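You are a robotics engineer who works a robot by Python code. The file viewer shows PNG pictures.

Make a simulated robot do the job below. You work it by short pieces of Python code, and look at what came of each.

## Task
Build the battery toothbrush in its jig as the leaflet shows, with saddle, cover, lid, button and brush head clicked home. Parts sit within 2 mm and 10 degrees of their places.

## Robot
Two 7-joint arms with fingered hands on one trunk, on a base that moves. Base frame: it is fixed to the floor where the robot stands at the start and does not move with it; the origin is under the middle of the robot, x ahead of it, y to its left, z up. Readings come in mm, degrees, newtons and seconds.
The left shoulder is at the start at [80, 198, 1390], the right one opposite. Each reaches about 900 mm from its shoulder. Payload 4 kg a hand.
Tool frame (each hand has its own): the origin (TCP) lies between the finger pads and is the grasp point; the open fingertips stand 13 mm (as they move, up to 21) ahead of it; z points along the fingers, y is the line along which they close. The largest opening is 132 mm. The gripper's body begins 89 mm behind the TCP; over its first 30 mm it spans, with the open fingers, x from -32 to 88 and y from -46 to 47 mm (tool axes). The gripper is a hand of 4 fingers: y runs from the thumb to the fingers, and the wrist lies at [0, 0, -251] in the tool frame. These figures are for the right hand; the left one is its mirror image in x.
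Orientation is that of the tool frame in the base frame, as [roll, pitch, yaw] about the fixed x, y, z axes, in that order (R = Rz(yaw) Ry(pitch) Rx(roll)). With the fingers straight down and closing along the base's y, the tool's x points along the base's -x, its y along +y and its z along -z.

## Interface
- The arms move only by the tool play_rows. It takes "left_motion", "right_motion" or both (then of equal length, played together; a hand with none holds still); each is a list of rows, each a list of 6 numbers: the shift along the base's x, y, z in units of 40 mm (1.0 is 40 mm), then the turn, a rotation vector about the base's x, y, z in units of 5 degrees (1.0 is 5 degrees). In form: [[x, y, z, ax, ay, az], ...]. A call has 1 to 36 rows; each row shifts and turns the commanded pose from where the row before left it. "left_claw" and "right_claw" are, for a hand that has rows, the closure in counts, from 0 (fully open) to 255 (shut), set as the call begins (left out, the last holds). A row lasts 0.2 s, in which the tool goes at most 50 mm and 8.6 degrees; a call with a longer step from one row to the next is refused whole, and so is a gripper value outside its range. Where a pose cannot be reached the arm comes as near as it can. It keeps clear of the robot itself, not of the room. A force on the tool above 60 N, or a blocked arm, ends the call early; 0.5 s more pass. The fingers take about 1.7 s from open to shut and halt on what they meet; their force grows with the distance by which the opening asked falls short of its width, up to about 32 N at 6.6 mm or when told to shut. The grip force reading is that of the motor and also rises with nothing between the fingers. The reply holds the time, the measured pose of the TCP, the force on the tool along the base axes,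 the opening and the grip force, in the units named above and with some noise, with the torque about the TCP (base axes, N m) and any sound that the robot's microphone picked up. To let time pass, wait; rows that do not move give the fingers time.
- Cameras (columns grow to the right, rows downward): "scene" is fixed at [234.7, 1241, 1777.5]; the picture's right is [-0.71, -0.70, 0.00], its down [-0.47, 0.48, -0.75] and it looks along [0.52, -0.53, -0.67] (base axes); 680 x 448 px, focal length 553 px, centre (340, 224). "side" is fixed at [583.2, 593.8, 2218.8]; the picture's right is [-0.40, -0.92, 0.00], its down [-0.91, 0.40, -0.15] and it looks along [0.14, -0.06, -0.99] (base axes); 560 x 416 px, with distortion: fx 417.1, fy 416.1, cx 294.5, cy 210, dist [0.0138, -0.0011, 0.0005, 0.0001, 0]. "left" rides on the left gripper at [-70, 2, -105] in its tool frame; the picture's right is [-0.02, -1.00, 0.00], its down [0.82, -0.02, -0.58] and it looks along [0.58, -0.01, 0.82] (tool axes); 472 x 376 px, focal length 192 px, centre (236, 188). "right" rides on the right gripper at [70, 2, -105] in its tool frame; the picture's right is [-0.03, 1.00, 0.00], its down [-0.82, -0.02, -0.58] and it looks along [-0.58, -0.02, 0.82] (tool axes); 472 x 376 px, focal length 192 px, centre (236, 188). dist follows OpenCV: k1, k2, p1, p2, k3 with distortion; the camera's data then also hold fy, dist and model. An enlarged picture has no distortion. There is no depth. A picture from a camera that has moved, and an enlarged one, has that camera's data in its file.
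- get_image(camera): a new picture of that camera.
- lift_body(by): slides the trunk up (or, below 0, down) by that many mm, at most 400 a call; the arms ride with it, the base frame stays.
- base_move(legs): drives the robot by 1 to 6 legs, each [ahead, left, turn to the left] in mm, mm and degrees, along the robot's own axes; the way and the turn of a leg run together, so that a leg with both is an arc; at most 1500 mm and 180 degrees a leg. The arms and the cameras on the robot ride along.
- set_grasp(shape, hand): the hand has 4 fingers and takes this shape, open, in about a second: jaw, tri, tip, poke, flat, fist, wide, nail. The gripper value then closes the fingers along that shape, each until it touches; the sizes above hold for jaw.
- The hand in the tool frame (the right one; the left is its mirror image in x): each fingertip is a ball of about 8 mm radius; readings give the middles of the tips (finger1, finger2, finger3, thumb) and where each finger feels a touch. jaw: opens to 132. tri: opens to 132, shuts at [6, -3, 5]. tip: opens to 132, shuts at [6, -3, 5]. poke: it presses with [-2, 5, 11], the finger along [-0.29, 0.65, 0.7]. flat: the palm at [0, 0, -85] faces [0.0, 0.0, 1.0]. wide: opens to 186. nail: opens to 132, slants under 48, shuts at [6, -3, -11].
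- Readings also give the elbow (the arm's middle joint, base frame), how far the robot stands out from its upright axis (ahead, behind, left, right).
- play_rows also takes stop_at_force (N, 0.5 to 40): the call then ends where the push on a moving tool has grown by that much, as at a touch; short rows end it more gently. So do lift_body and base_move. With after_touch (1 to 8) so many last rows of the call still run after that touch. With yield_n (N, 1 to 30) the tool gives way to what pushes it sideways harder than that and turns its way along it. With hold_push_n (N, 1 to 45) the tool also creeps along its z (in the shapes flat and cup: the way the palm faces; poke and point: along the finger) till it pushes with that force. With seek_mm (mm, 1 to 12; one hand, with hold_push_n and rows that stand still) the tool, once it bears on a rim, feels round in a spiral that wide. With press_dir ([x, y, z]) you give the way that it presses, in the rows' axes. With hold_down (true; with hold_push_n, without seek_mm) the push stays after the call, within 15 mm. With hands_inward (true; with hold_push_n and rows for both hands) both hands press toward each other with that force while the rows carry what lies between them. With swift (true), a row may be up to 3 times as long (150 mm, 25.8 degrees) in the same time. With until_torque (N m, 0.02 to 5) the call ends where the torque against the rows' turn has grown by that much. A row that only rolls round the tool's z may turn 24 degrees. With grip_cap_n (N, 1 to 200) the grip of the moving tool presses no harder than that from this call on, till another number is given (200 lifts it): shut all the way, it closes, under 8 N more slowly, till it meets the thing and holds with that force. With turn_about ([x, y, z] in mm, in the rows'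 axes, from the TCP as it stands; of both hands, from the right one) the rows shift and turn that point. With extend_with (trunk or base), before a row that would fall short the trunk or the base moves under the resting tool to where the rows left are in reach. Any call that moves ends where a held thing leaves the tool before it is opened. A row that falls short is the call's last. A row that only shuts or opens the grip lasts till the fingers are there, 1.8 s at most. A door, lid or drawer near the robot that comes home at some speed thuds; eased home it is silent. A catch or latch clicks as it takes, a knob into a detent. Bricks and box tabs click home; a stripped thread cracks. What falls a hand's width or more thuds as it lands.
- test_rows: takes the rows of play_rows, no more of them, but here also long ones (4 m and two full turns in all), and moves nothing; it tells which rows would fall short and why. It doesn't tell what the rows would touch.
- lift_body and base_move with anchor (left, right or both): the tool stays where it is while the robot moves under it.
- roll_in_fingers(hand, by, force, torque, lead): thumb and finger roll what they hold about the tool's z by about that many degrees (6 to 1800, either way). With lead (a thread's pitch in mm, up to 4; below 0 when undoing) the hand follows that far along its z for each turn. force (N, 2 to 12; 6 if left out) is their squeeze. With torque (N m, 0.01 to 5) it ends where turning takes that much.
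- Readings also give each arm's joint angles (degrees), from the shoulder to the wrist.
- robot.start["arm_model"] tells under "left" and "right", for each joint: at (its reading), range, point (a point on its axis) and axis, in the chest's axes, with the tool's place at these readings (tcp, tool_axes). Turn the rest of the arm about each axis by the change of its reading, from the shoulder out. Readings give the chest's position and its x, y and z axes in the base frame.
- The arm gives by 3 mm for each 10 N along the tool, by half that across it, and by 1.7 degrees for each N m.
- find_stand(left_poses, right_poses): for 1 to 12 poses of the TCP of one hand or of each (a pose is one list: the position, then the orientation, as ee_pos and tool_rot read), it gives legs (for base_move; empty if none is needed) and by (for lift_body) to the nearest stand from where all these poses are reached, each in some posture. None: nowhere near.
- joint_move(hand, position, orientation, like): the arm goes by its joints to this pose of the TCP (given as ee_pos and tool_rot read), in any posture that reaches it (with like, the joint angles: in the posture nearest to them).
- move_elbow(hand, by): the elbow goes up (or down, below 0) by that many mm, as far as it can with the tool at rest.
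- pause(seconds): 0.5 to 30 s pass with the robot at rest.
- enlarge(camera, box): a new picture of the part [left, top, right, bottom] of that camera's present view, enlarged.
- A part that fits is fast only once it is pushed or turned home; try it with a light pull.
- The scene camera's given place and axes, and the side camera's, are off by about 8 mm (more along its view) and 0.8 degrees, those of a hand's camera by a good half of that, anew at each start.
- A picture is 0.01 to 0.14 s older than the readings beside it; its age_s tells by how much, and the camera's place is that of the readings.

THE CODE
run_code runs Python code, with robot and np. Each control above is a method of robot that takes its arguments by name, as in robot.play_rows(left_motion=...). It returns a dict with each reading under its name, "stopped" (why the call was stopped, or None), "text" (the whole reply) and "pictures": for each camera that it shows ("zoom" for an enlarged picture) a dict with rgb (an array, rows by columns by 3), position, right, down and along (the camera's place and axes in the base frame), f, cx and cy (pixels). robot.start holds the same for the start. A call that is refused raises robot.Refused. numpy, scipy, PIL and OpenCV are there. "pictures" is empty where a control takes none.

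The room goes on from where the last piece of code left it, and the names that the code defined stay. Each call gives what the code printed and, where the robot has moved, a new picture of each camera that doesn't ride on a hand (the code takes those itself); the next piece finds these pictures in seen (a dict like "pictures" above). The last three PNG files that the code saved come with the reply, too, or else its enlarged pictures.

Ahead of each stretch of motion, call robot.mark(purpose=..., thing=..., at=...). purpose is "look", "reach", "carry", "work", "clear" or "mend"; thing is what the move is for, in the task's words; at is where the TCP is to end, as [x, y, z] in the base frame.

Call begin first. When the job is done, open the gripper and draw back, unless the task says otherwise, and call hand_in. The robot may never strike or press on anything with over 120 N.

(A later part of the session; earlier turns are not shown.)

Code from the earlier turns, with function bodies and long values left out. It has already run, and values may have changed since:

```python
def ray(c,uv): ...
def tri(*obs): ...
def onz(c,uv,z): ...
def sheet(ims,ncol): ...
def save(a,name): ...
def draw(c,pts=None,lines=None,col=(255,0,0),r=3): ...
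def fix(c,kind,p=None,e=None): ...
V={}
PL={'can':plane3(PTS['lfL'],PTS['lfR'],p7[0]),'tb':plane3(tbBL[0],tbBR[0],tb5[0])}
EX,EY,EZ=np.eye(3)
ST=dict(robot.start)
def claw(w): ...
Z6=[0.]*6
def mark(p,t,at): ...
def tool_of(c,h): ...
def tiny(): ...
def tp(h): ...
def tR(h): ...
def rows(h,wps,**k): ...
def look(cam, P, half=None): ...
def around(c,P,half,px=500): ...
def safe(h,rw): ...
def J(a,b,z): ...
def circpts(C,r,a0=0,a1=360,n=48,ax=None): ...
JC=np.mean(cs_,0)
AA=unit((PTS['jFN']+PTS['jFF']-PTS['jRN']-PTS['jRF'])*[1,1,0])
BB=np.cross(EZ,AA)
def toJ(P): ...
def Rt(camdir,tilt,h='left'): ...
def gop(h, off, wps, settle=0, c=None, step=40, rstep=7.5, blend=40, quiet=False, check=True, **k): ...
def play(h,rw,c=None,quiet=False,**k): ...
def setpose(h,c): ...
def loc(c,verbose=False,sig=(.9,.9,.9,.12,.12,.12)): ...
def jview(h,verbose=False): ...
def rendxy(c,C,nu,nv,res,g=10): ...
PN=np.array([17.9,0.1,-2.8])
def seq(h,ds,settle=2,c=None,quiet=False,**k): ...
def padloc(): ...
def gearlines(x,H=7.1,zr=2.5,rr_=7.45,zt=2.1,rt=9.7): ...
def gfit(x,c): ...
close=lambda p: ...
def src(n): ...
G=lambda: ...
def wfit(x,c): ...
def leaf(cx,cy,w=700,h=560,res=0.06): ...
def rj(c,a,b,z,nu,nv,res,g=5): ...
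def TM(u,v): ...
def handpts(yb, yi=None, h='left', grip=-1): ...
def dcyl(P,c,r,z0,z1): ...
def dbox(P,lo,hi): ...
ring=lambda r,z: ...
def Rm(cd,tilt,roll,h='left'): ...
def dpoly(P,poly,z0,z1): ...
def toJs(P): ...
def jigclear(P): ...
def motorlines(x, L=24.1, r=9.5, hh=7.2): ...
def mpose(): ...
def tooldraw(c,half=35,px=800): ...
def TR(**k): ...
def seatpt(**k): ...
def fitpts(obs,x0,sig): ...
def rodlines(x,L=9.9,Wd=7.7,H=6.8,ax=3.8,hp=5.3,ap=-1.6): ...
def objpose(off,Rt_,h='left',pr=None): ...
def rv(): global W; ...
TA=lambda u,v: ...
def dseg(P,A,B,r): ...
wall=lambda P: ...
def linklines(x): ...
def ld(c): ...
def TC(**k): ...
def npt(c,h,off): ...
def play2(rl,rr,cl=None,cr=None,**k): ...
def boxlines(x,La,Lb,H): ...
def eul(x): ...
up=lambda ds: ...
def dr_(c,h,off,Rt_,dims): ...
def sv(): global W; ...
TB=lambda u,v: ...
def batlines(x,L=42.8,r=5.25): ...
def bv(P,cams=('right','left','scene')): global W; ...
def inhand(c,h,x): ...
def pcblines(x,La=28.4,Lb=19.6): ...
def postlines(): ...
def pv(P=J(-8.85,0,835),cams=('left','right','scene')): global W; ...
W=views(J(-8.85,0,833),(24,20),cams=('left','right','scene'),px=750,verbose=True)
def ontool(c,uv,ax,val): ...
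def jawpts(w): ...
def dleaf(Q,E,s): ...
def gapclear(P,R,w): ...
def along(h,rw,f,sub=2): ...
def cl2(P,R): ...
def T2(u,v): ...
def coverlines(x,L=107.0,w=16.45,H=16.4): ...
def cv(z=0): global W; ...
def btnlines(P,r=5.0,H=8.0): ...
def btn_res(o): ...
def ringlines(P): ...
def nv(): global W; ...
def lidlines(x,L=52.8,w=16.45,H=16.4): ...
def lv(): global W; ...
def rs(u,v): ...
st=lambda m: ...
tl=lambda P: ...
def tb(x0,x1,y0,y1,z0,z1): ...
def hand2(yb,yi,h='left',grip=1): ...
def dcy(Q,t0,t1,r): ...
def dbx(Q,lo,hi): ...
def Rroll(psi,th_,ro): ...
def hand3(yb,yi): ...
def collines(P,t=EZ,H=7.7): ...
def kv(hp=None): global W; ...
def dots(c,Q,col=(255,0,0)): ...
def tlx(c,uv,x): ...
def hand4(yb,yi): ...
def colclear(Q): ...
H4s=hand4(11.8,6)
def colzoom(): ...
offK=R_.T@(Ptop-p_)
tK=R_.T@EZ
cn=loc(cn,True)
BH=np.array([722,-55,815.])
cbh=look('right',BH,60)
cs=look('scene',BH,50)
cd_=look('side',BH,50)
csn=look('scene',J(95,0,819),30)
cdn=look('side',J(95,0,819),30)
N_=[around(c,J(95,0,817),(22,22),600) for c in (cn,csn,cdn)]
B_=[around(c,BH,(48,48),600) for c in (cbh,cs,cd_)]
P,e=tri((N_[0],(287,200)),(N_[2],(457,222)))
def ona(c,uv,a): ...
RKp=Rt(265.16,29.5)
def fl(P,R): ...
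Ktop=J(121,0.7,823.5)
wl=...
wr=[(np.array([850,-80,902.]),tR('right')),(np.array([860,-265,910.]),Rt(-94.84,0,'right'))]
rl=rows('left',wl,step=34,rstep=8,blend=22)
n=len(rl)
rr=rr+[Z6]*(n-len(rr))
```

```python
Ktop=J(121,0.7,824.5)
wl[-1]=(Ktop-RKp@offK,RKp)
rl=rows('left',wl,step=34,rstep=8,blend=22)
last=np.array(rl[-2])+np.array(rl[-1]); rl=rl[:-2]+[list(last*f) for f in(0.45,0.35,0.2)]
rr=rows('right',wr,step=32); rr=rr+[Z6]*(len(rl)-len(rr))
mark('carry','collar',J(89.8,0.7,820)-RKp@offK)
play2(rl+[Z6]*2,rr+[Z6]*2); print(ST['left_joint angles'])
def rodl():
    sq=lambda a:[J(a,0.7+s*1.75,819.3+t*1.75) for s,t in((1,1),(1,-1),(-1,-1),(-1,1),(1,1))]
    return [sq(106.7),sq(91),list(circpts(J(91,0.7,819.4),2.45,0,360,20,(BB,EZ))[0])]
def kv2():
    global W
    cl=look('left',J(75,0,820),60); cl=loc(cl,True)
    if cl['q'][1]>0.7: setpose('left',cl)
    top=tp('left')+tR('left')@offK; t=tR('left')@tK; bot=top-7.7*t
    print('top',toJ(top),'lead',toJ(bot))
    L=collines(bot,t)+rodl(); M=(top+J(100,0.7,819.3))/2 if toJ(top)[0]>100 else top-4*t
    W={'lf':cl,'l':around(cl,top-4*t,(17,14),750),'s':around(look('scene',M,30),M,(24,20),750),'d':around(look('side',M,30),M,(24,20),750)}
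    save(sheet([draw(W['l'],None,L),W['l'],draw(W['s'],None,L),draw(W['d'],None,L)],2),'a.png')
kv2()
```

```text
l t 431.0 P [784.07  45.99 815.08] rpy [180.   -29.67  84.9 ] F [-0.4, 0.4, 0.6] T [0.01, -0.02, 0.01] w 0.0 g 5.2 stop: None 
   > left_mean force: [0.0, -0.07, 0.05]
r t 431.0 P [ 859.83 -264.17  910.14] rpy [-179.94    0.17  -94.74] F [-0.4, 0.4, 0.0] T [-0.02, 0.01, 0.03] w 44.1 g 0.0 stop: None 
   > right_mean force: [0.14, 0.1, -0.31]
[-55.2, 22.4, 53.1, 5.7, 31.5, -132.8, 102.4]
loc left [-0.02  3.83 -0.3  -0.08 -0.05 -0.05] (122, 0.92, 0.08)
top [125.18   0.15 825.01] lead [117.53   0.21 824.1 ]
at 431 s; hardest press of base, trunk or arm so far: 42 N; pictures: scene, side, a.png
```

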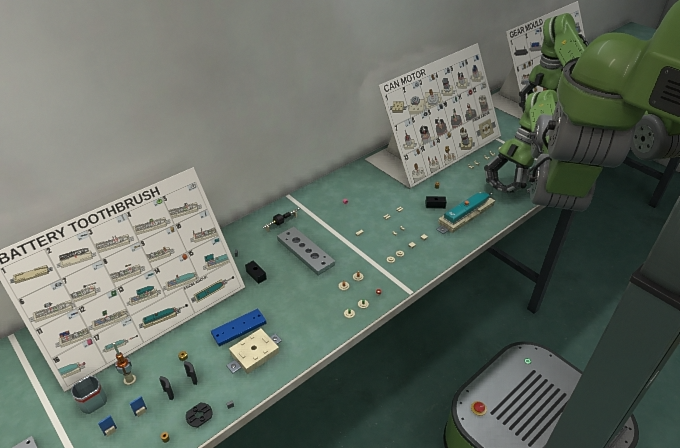

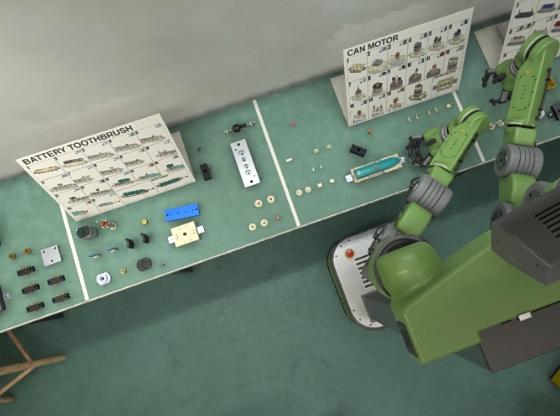

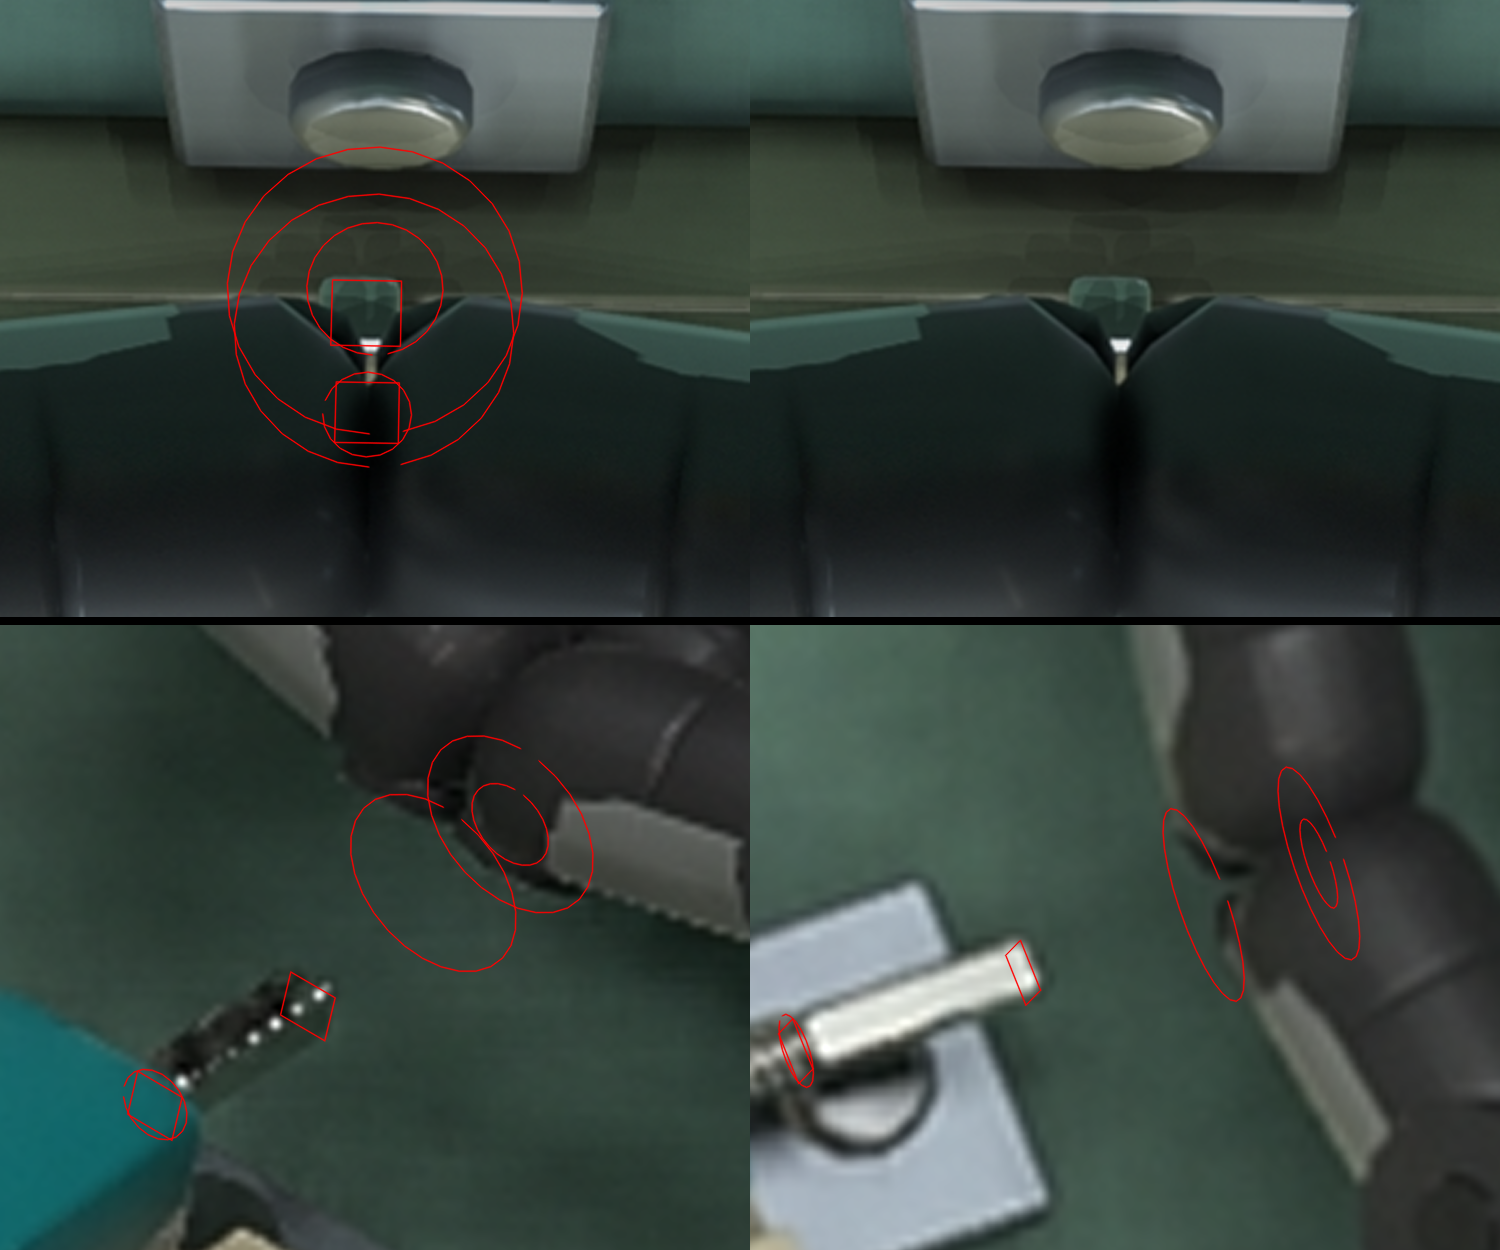

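```python
print(ST['text'][-700:])
S=fix(robot.get_image(camera='scene')['pictures']['scene'],'scene')
C1=onz(S,(345.5,201),804); print(C1)
cs=look('scene',C1,30); cd_=look('side',C1,30)
A1,A2=[around(c,C1,(18,15),700) for c in (cs,cd_)]
save(sheet([A1,A2,rendxy(look('side',[1040,400,800],200),[1040,400,800],700,600,0.5,50),around(look('scene',[1130,540,810],90),[1130,540,810],(90,77),700)],2),'a.png')
```

```text
th: 44.1
right_grip_force: 0.0
right_shape: jaw
right_fingertips: [[17.8, 30.8, 6.3], [-17.9, 29.0, 5.1], [-17.7, -29.6, 4.7], [18.6, -29.6, 4.5]]
right_joint angles: [28.7, -4.2, 77.2, 35.9, 126.6, 139.4, -81.6]
right_elbow: [603.2, -94.1, 1097.9]
left joints allow a turn about the tool's z of: [290.0, -70.0]
right joints allow a turn about the tool's z of: [270.0, -100.0]
trunk travel left (down, up): [-694.0, 146.0]
robot x, y, heading: [404.9, 193.3, -4.0]
stands out: [553.0, 275.0, 290.0, 514.0]
chest position: [409.2, 188.2, 1281.1]
chest axes: [[0.9972, -0.0747, -0.0021], [0.0748, 0.9972, 0.0018], [0.0019, -0.0019, 1.0]]
hardest press of base, trunk or arm so far: 42 N
stops so far: 1
[1064.18  370.22  804.  ]
at 431 s; hardest press of base, trunk or arm so far: 42 N; pictures: a.png
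```

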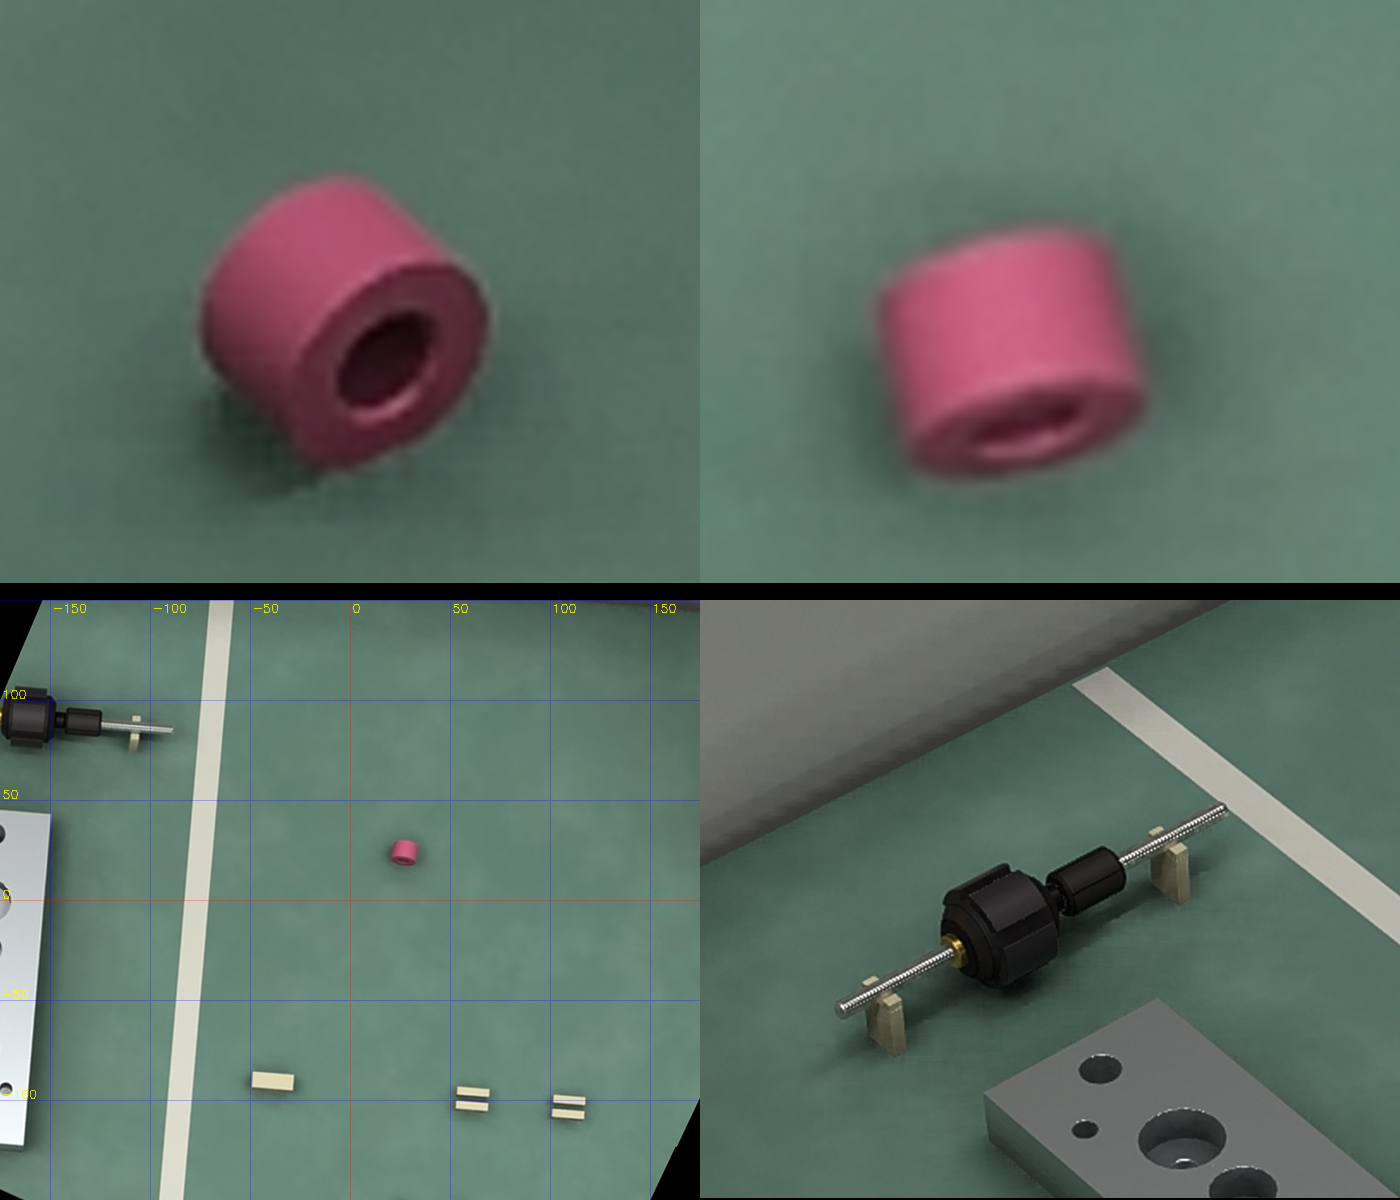

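```python
def collines(P,t=EZ,H=7.7):
    t=np.array(t,float); e1=np.cross(t,[0.6,0.3,0.74]); e1/=np.linalg.norm(e1); e2=np.cross(t,e1)
    return [list(circpts(P+z*t,r,0,360,28,(e1,e2))[0]) for z,r in((0,6.35),(H,6.35),(H,2.9))]
Pf,e=tri((A1,(387,362)),(A2,(326,425))); print(Pf,e)
a1=onz(A2,(177,303),806.35); a2=onz(A2,(210,455),806.35); b1=onz(A2,(413,252),806.35); b2=onz(A2,(447,398),806.35)
dv=(a2-a1+b2-b1)/2; print(dv,np.degrees(np.arctan2(dv[1],dv[0])))
tk=dv/np.linalg.norm(dv)
save(sheet([draw(c,None,collines(Pf-7.7*tk,tk)) for c in(A1,A2)],2),'a.png')
```

```text
[1057.74  374.31  805.7 ] [0.09, 0.09]
[-7.98  1.71  0.  ] 167.93791500575134
at 431 s; hardest press of base, trunk or arm so far: 42 N; pictures: a.png
```

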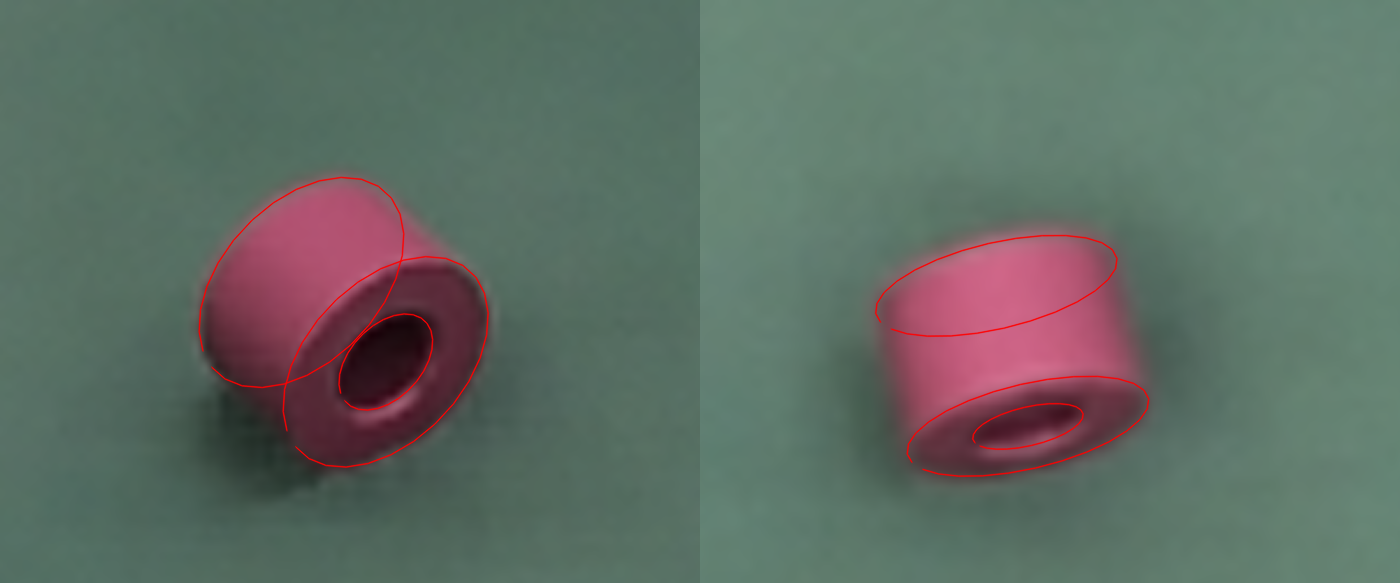

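```python
RK2=Rt(168,3); GK2=np.r_[(Pf-2.3*tk)[:2],804.6]
mark('mend','collar',GK2-RK2@PN)
p0=tp('left')
wps=[(p0+[2,0,50],Rt(263,25)),(np.array([850,170,885.]),Rt(228,10)),(np.array([990,330,870.]),Rt(180,3)),(GK2+[-4,-3,32]-RK2@PN,RK2),(GK2+[0,0,14]-RK2@PN,RK2)]
rw=rows('left',wps,step=36,rstep=8.3,blend=20); print(len(rw)); print(np.round(along('left',rw,fl,1))[:,3:6].min(0))
assert safe('left',rw+[[0,0,-.36,0,0,0]])
play('left',rw+[Z6]*2,c=claw(15))
def kv3():
    global W
    cl=look('left',Pf,30); cs=look('scene',Pf,30)
    nl=npt(cl,'left',PN); print('nail',nl,tp('left')+tR('left')@PN)
    W={'lf':cl,'l':around(cl,Pf+[4,0,2],(20,17),800),'s':around(cs,Pf+[4,0,4],(24,20),800)}
    save(sheet([draw(W[k],[nl],collines(np.r_[Pf[:2],806.35]-8*tk,tk,8),r=8) for k in 'ls'],2),'a.png')
kv3()
```

```text
17
[817. 868.  59.]
l t 435.1 P [1042.75  383.12  814.66] rpy [179.69  -2.53 -12.07] F [0.5, 0.0, 0.0] T [0.0, 0.03, 0.04] w 14.2 g 0.2 stop: None 
   > left_mean force: [0.19, 0.33, -0.43]
nail [1060.71  379.74  818.3 ] [1060.1   379.32  818.25]
at 435 s; hardest press of base, trunk or arm so far: 42 N; pictures: scene, side, a.png
```

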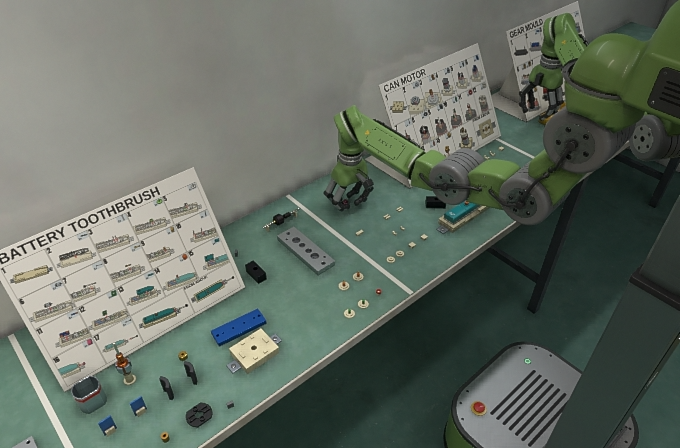

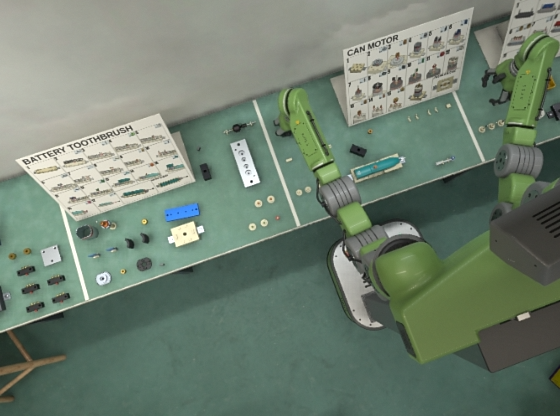

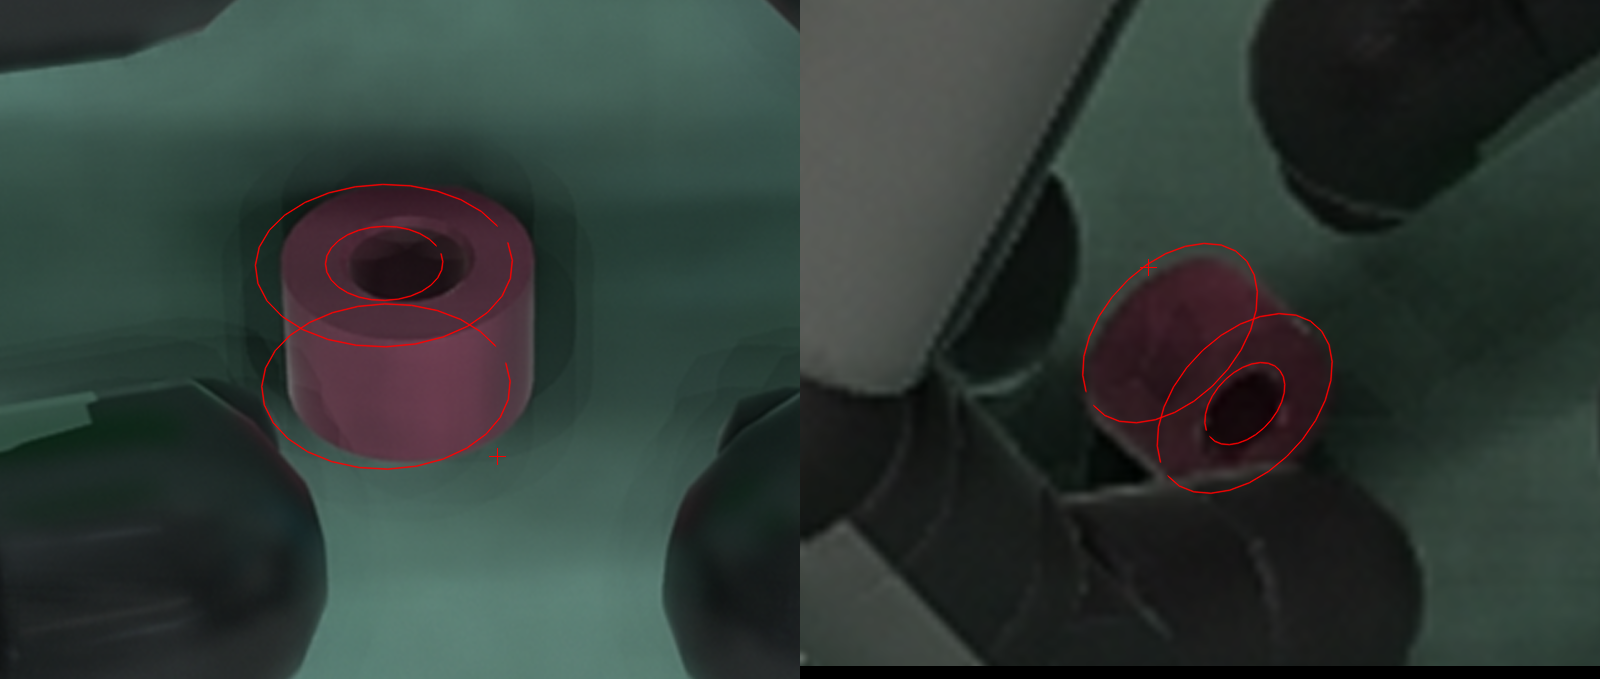

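```python
ca=W['l']
obs=[(ca,np.array([408,262.]),(0,0,0)),(ca,np.array([282,264.]),(0,6.35,0)),(ca,np.array([534,262.]),(0,-6.35,0)),(ca,np.array([408,341.]),(0,0,6.35)),(ca,np.array([410,461.]),(-8,0,6.35)),(ca,np.array([287,385.]),(-8,6.35,0)),(ca,np.array([533,383.]),(-8,-6.35,0))]
x,e=fitpts(obs,np.r_[Pf[:2],806.35,168,0,0],[3,3,0.4,4,0.1,0.01]); print(x,e)
tk=eul(x)[:,0]; nl=npt(W['lf'],'left',PN)
d=x[:3]-2.3*tk+[0,0,-1.7]-nl; print(d)
RK2=Rt(x[3],3); n0=tp('left')+tR('left')@PN
tg=n0+d; tg[2]=0.5*tg[2]+0.5*804.65
gop('left',PN,[(np.r_[tg[:2],815.5],RK2),(tg,RK2)],settle=2,step=4,rstep=1,blend=1.5,stop_at_force=2.5)
Pf=x[:3].copy(); kv3()
```

```text
[1058.19  375.45  805.97  169.2    -0.02    0.  ] [[ 0.03 -0.04]
 [-0.06 -0.18]
 [ 0.12 -0.01]
 [-0.28  0.18]
 [-0.14  0.29]
 [ 0.14 -0.2 ]
 [ 0.2  -0.03]]
[ -0.26  -4.72 -14.02]
l t 437.1 P [1041.78  377.71  801.1 ] rpy [-179.96   -2.8   -10.89] F [-0.2, 0.1, 0.2] T [0.01, 0.0, 0.02] w 14.2 g 0.1 stop: None pt [1059.18  374.26  804.77]
   > left_mean force: [0.03, -0.1, -0.03]
nail [1059.16  374.32  805.65] [1059.18  374.26  804.77]
at 437 s; hardest press of base, trunk or arm so far: 42 N; pictures: scene, side, a.png
```

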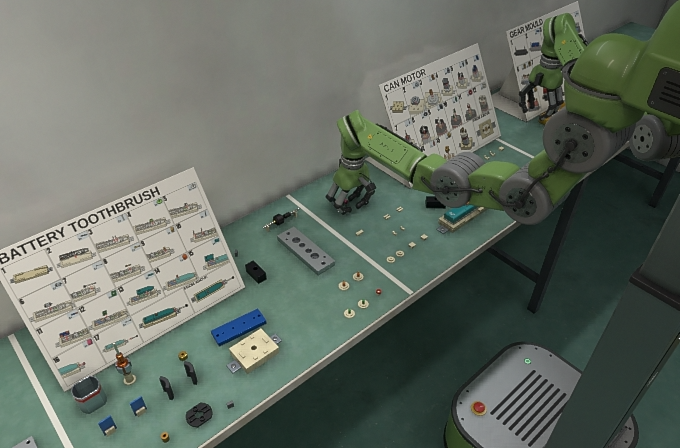

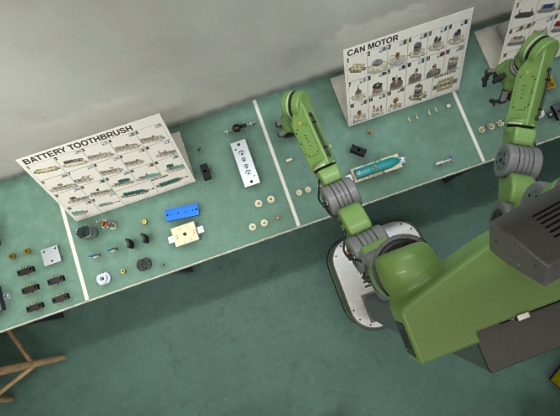

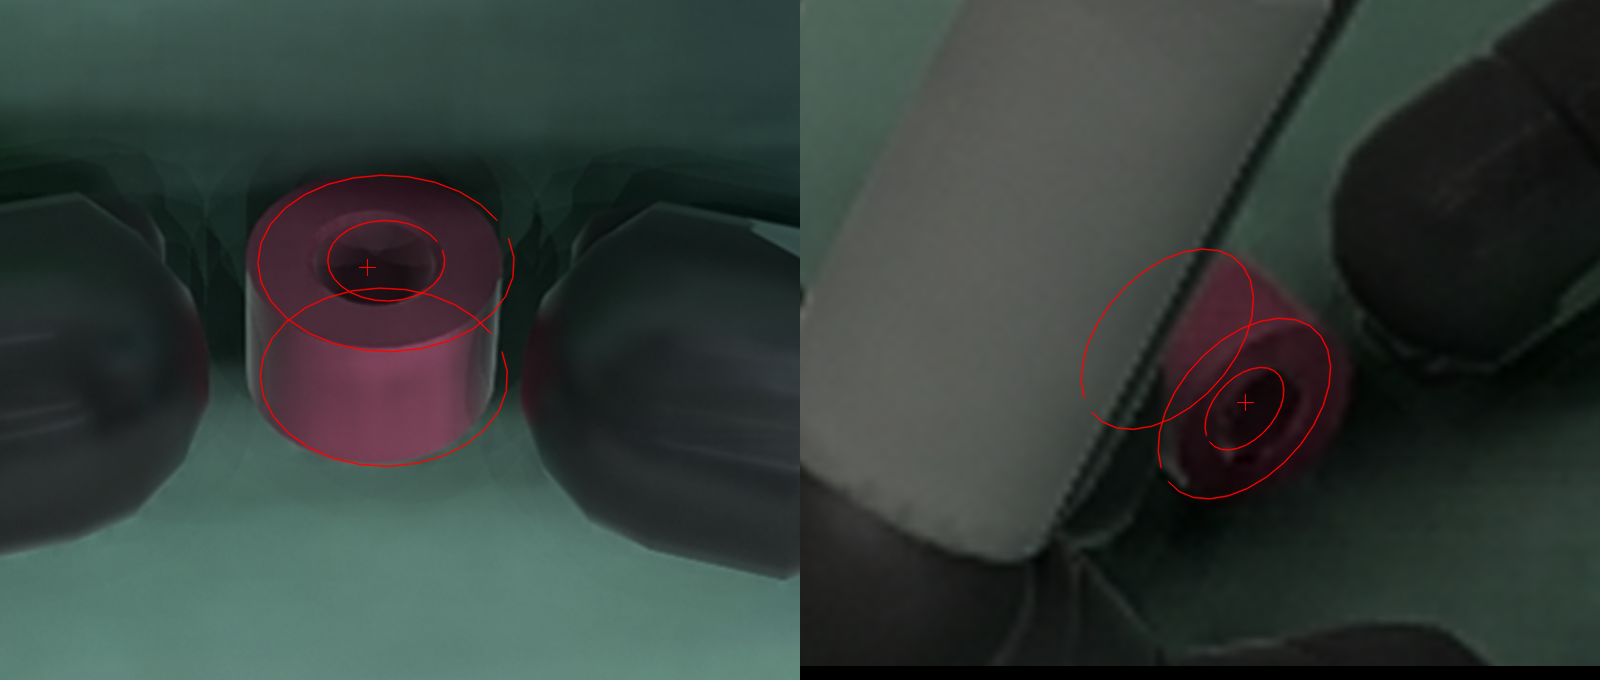

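```python
lat=np.array([-tk[1],tk[0],0])
seq('left',[-0.5*tk-0.2*lat+[0,0,-0.1]],settle=0)
play('left',[Z6]*6,c=255,grip_cap_n=6); print(ST['left_fingertips'])
def colzoom():
    c=look('left',tp('left')+tR('left')@PN,18); p_,R_=tool_of(c,'left')
    return around(c,p_+R_@(PN+[2,0,-1]),(15,13),700),c
K0,c0=colzoom(); z0=tp('left')[2]
seq('left',[[0,0,3],[0,0,5]],settle=2)
K1,c1=colzoom()
save(sheet([K0,K1],2),'a.png')
```

```text
l t 437.4 P [1041.84  377.66  801.13] rpy [-179.96   -2.8   -10.89] F [0.3, 0.4, 0.2] T [0.02, 0.01, -0.04] w 14.2 g 0.1 stop: None 
l t 439.4 P [1042.41  377.64  800.96] rpy [-179.91   -2.91  -10.66] F [-0.1, 0.5, 0.9] T [0.01, 0.01, -0.01] w 1.9 g 5.7 stop: None 
   > left_mean force: [0.04, 0.04, 0.17]
   > left_touch: [-, [18.4, 6.0, -5.6], [17.2, -6.3, -4.4], -]
[[-18.2, 4.6, -12.2], [17.1, 10.3, -11.3], [18.4, -11.1, -10.7], [-18.1, -6.5, -12.2]]
l t 440.3 P [1042.71  377.74  808.69] rpy [-179.92   -2.9   -10.82] F [-0.6, -0.5, 0.5] T [-0.01, -0.03, 0.01] w 1.9 g 5.9 stop: None 
   > left_mean force: [-0.28, -0.05, 0.21]
   > left_touch: [-, [19.5, 5.7, -5.2], [17.8, -6.1, -4.3], -]
at 440 s; hardest press of base, trunk or arm so far: 42 N; pictures: scene, side, a.png
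```

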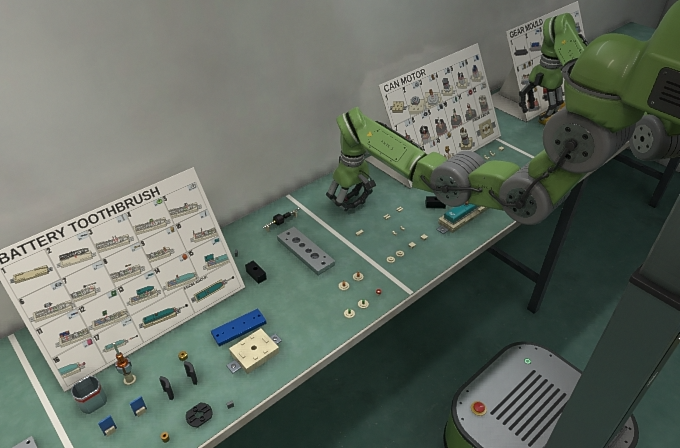

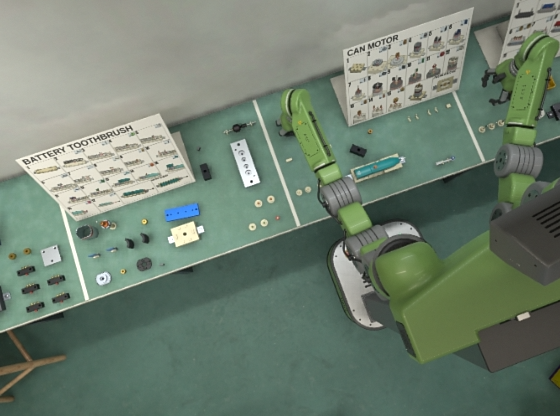

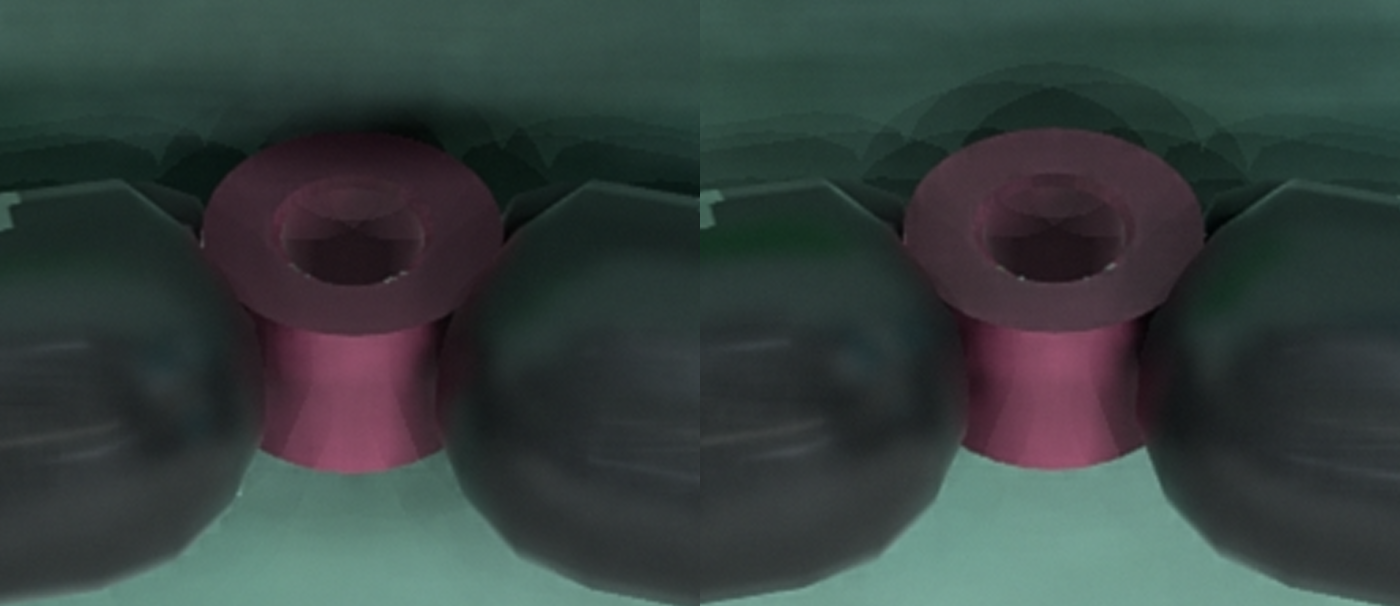

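```python
p_,R_=tool_of(c1,'left')
obs=[(K1,np.array([204,232.]),(0,6.35,0)),(K1,np.array([504,232.]),(0,-6.35,0)),(K1,np.array([354,128.]),(0,0,-6.35)),(K1,np.array([353,332.]),(0,0,6.35)),(K1,np.array([353,469.]),(-8,0,6.35))]
x0=np.r_[npt(c1,'left',PN)[:2],p_[2]+(806.2-z0),169.2,0,0]
x,e=fitpts(obs,x0,[3,3,0.4,1,2,0.01]); print(x,e)
offK,RKt=inhand(c1,'left',x); tK=RKt[:,0]; print(offK,tK)
RKp=Rt(265.16,3); print('axis in jig',toJ(JC+RKp@tK*10)-toJ(JC))
Ktop=J(121,0.7,823)
p0=tp('left')
wl=[(p0+[-8,-6,35],tR('left')),(np.array([940,290,878.]),Rt(200,3)),(np.array([822,140,880.]),Rt(245,3)),(J(123,0.7,858)-RKp@offK,RKp),(Ktop-RKp@offK,RKp)]
rl=rows('left',wl,step=27,rstep=7,blend=22)
print(len(rl),np.round(along('left',rl,fl,1))[:,3:6].min(0)); print(np.round(rl[-4:],2))
assert safe('left',rl+[list(np.r_[(-32*AA-4*EZ)/40,0,0,0])])
mark('carry','collar',J(90,0.7,819.5)-RKp@offK)
play('left',rl+[Z6]*2); print(ST['left_joint angles'])
def kv2():
    global W
    cl=look('left',J(40,0,820),110); cl=loc(cl,True)
    if cl['q'][1]>0.7: setpose('left',cl)
    top=tp('left')+tR('left')@offK; t=tR('left')@tK; bot=top-8*t
    print('top',toJ(top),'lead',toJ(bot))
    L=collines(bot,t,8)+rodl(); M=top-10*t
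    W={'lf':cl,'l':around(cl,top-6*t,(22,18),750),'s':around(look('scene',M,30),M,(24,20),750),'d':around(look('side',M,30),M,(24,20),750)}
    save(sheet([draw(W['l'],None,L),W['l'],draw(W['s'],None,L),draw(W['d'],None,L)],2),'a.png')
kv2()
```

```text
[1058.66  375.4   813.72  170.02   -0.44    0.  ] [[-0.06 -0.2 ]
 [ 0.06 -0.11]
 [ 0.11  0.06]
 [-0.06  0.13]
 [-0.04  0.14]]
[15.41  0.03 -4.14] [-1.    0.01 -0.04]
axis in jig [10.    0.15 -0.09]
21 [818. 827.  68.]
[[-0.22 -0.58 -0.16 -0.   -0.    0.94]
 [-0.16 -0.42 -0.28  0.   -0.    0.69]
 [-0.03 -0.05 -0.52  0.   -0.    0.13]
 [ 0.    0.01 -0.21  0.    0.    0.  ]]
l t 445.0 P [783.86  41.94 818.51] rpy [-179.75   -3.22   85.33] F [-0.8, 0.4, -0.1] T [-0.04, 0.0, 0.02] w 1.7 g 6.1 stop: None 
   > left_mean force: [0.08, -0.2, -0.36]
   > left_touch: [-, [18.9, 5.9, -4.5], [18.5, -5.7, -4.2], -]
[-47.2, -8.8, 77.9, 23.7, 37.1, -117.0, 85.9]
loc left [ 0.74  1.8   0.56 -0.08  0.01  0.06] (292, 0.95, 0.2)
top [123.11  -0.35 823.07] lead [115.12  -0.49 823.19]
at 445 s; hardest press of base, trunk or arm so far: 42 N; pictures: scene, side, a.png
```

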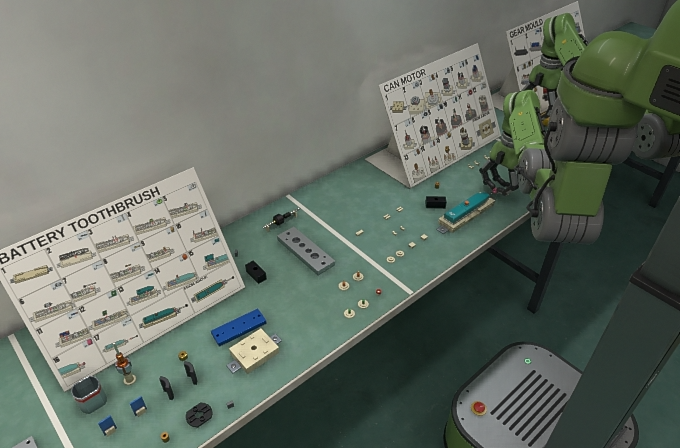

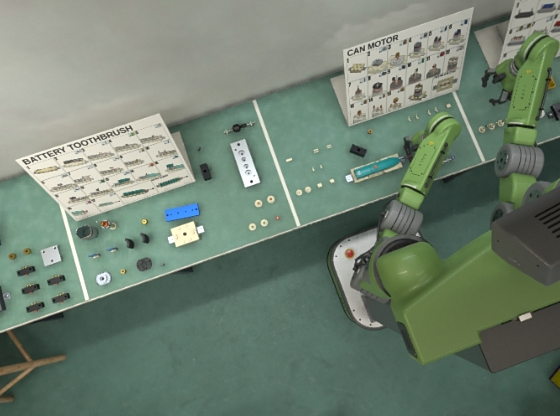

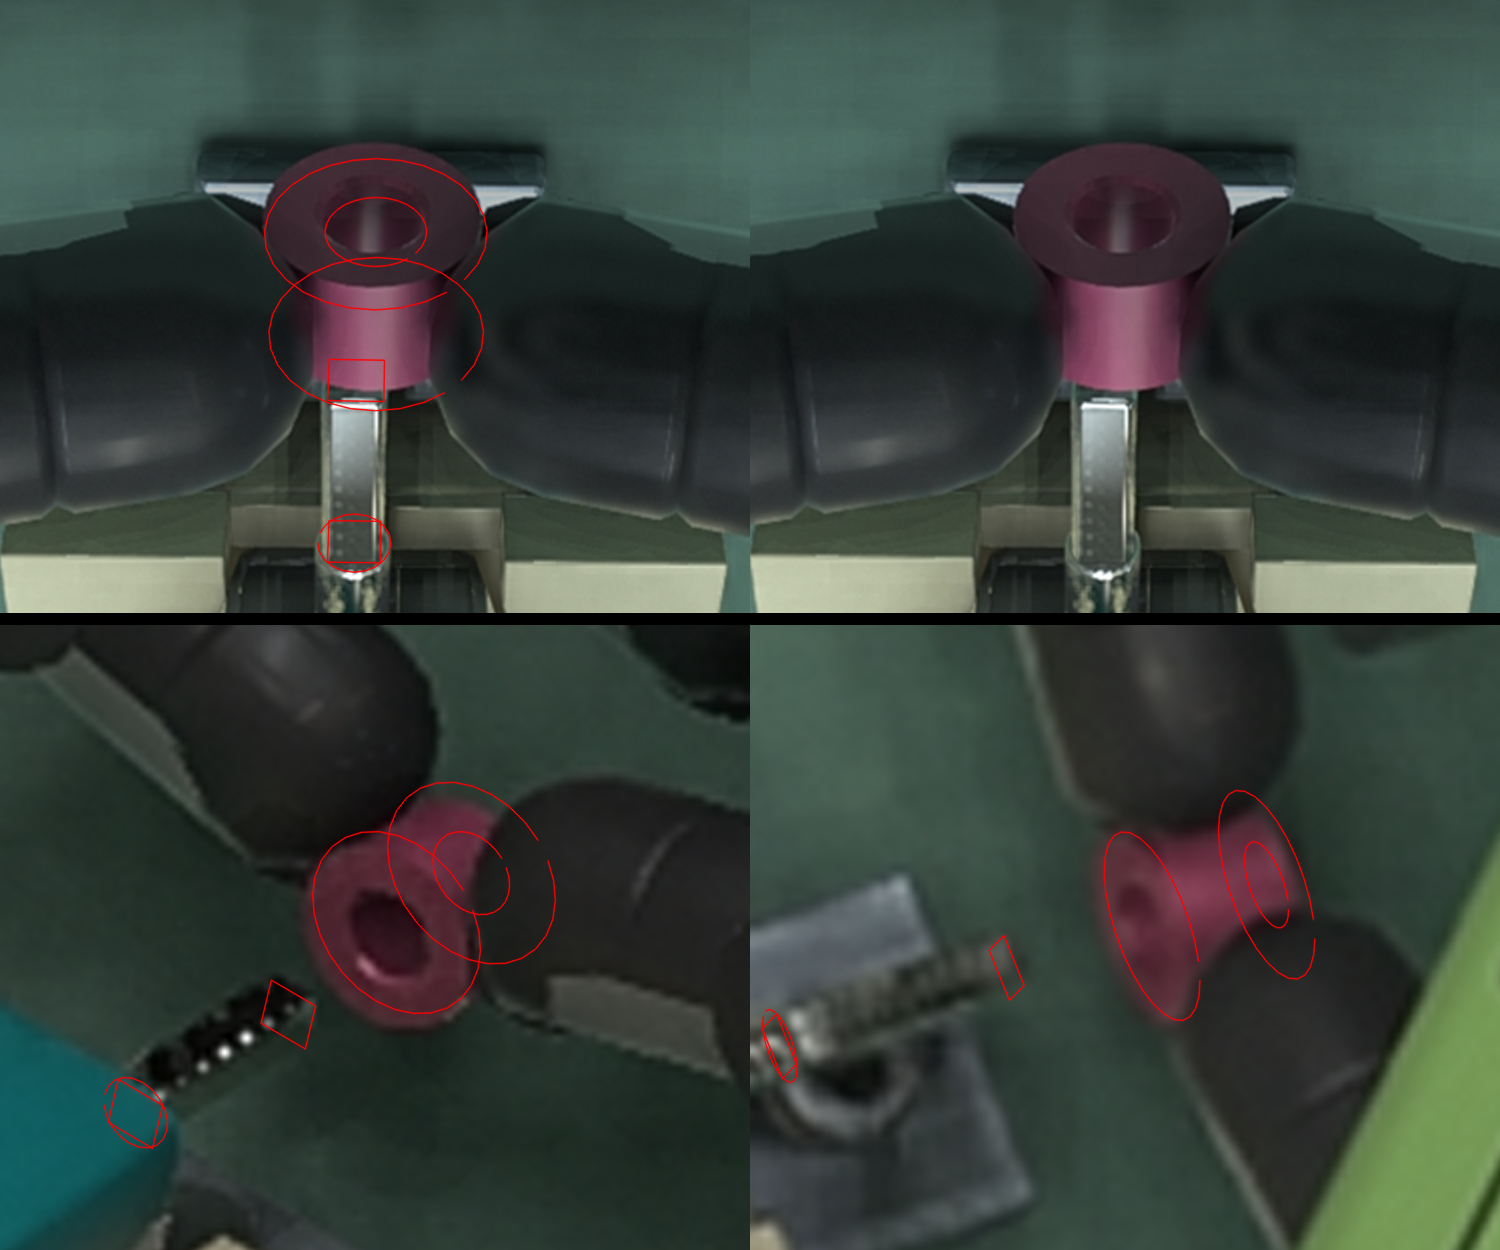

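```python
ca=W['l']
obs=[(ca,np.array([264,216.]),(0,6.35,0)),(ca,np.array([480,218.]),(0,-6.35,0)),(ca,np.array([372,143.]),(0,0,-6.35)),(ca,np.array([372,287.]),(0,0,6.35)),(ca,np.array([371,389.]),(-8,0,6.35)),
     (W['s'],np.array([388,310.]),(-8,0,0))]
x0=np.r_[J(123,-0.3,821.6),266,0,0]
x,e=fitpts(obs,x0,[2,2,2,1,3,0.01]); print(toJ(x[:3]),x[3:],e)
offK,RKt=inhand(W['lf'],'left',x); tK=RKt[:,0]; print(offK,tK,'lead',toJ(x[:3]-8*eul(x)[:,0]))
print('rod tip top (left)',toJ(onz(ca,(355,400),821.05)),'stereo side',[(toJ(P),e) for P,e in [tri((ca,(355,400)),(W['d'],(268,333)))]])
L=collines(x[:3]-8*eul(x)[:,0],eul(x)[:,0],8)+rodl()
save(sheet([draw(W[k],None,L) for k in 'lsd'],2),'a.png')
```

```text
[123.08  -0.14 821.62] [265.81  -2.25   0.  ] [[-0.14 -0.18]
 [ 0.13 -0.18]
 [ 0.09  0.08]
 [-0.09  0.11]
 [-0.05  0.19]
 [ 0.04  0.06]]
[15.36  0.24 -2.7 ] [-1.    0.01 -0.02] lead [115.09  -0.23 821.94]
rod tip top (left) [106.75   0.72 821.05] stereo side [(array([106.95,   0.71, 821.23]), [0.01, 0.01])]
at 445 s; hardest press of base, trunk or arm so far: 42 N; pictures: a.png
```

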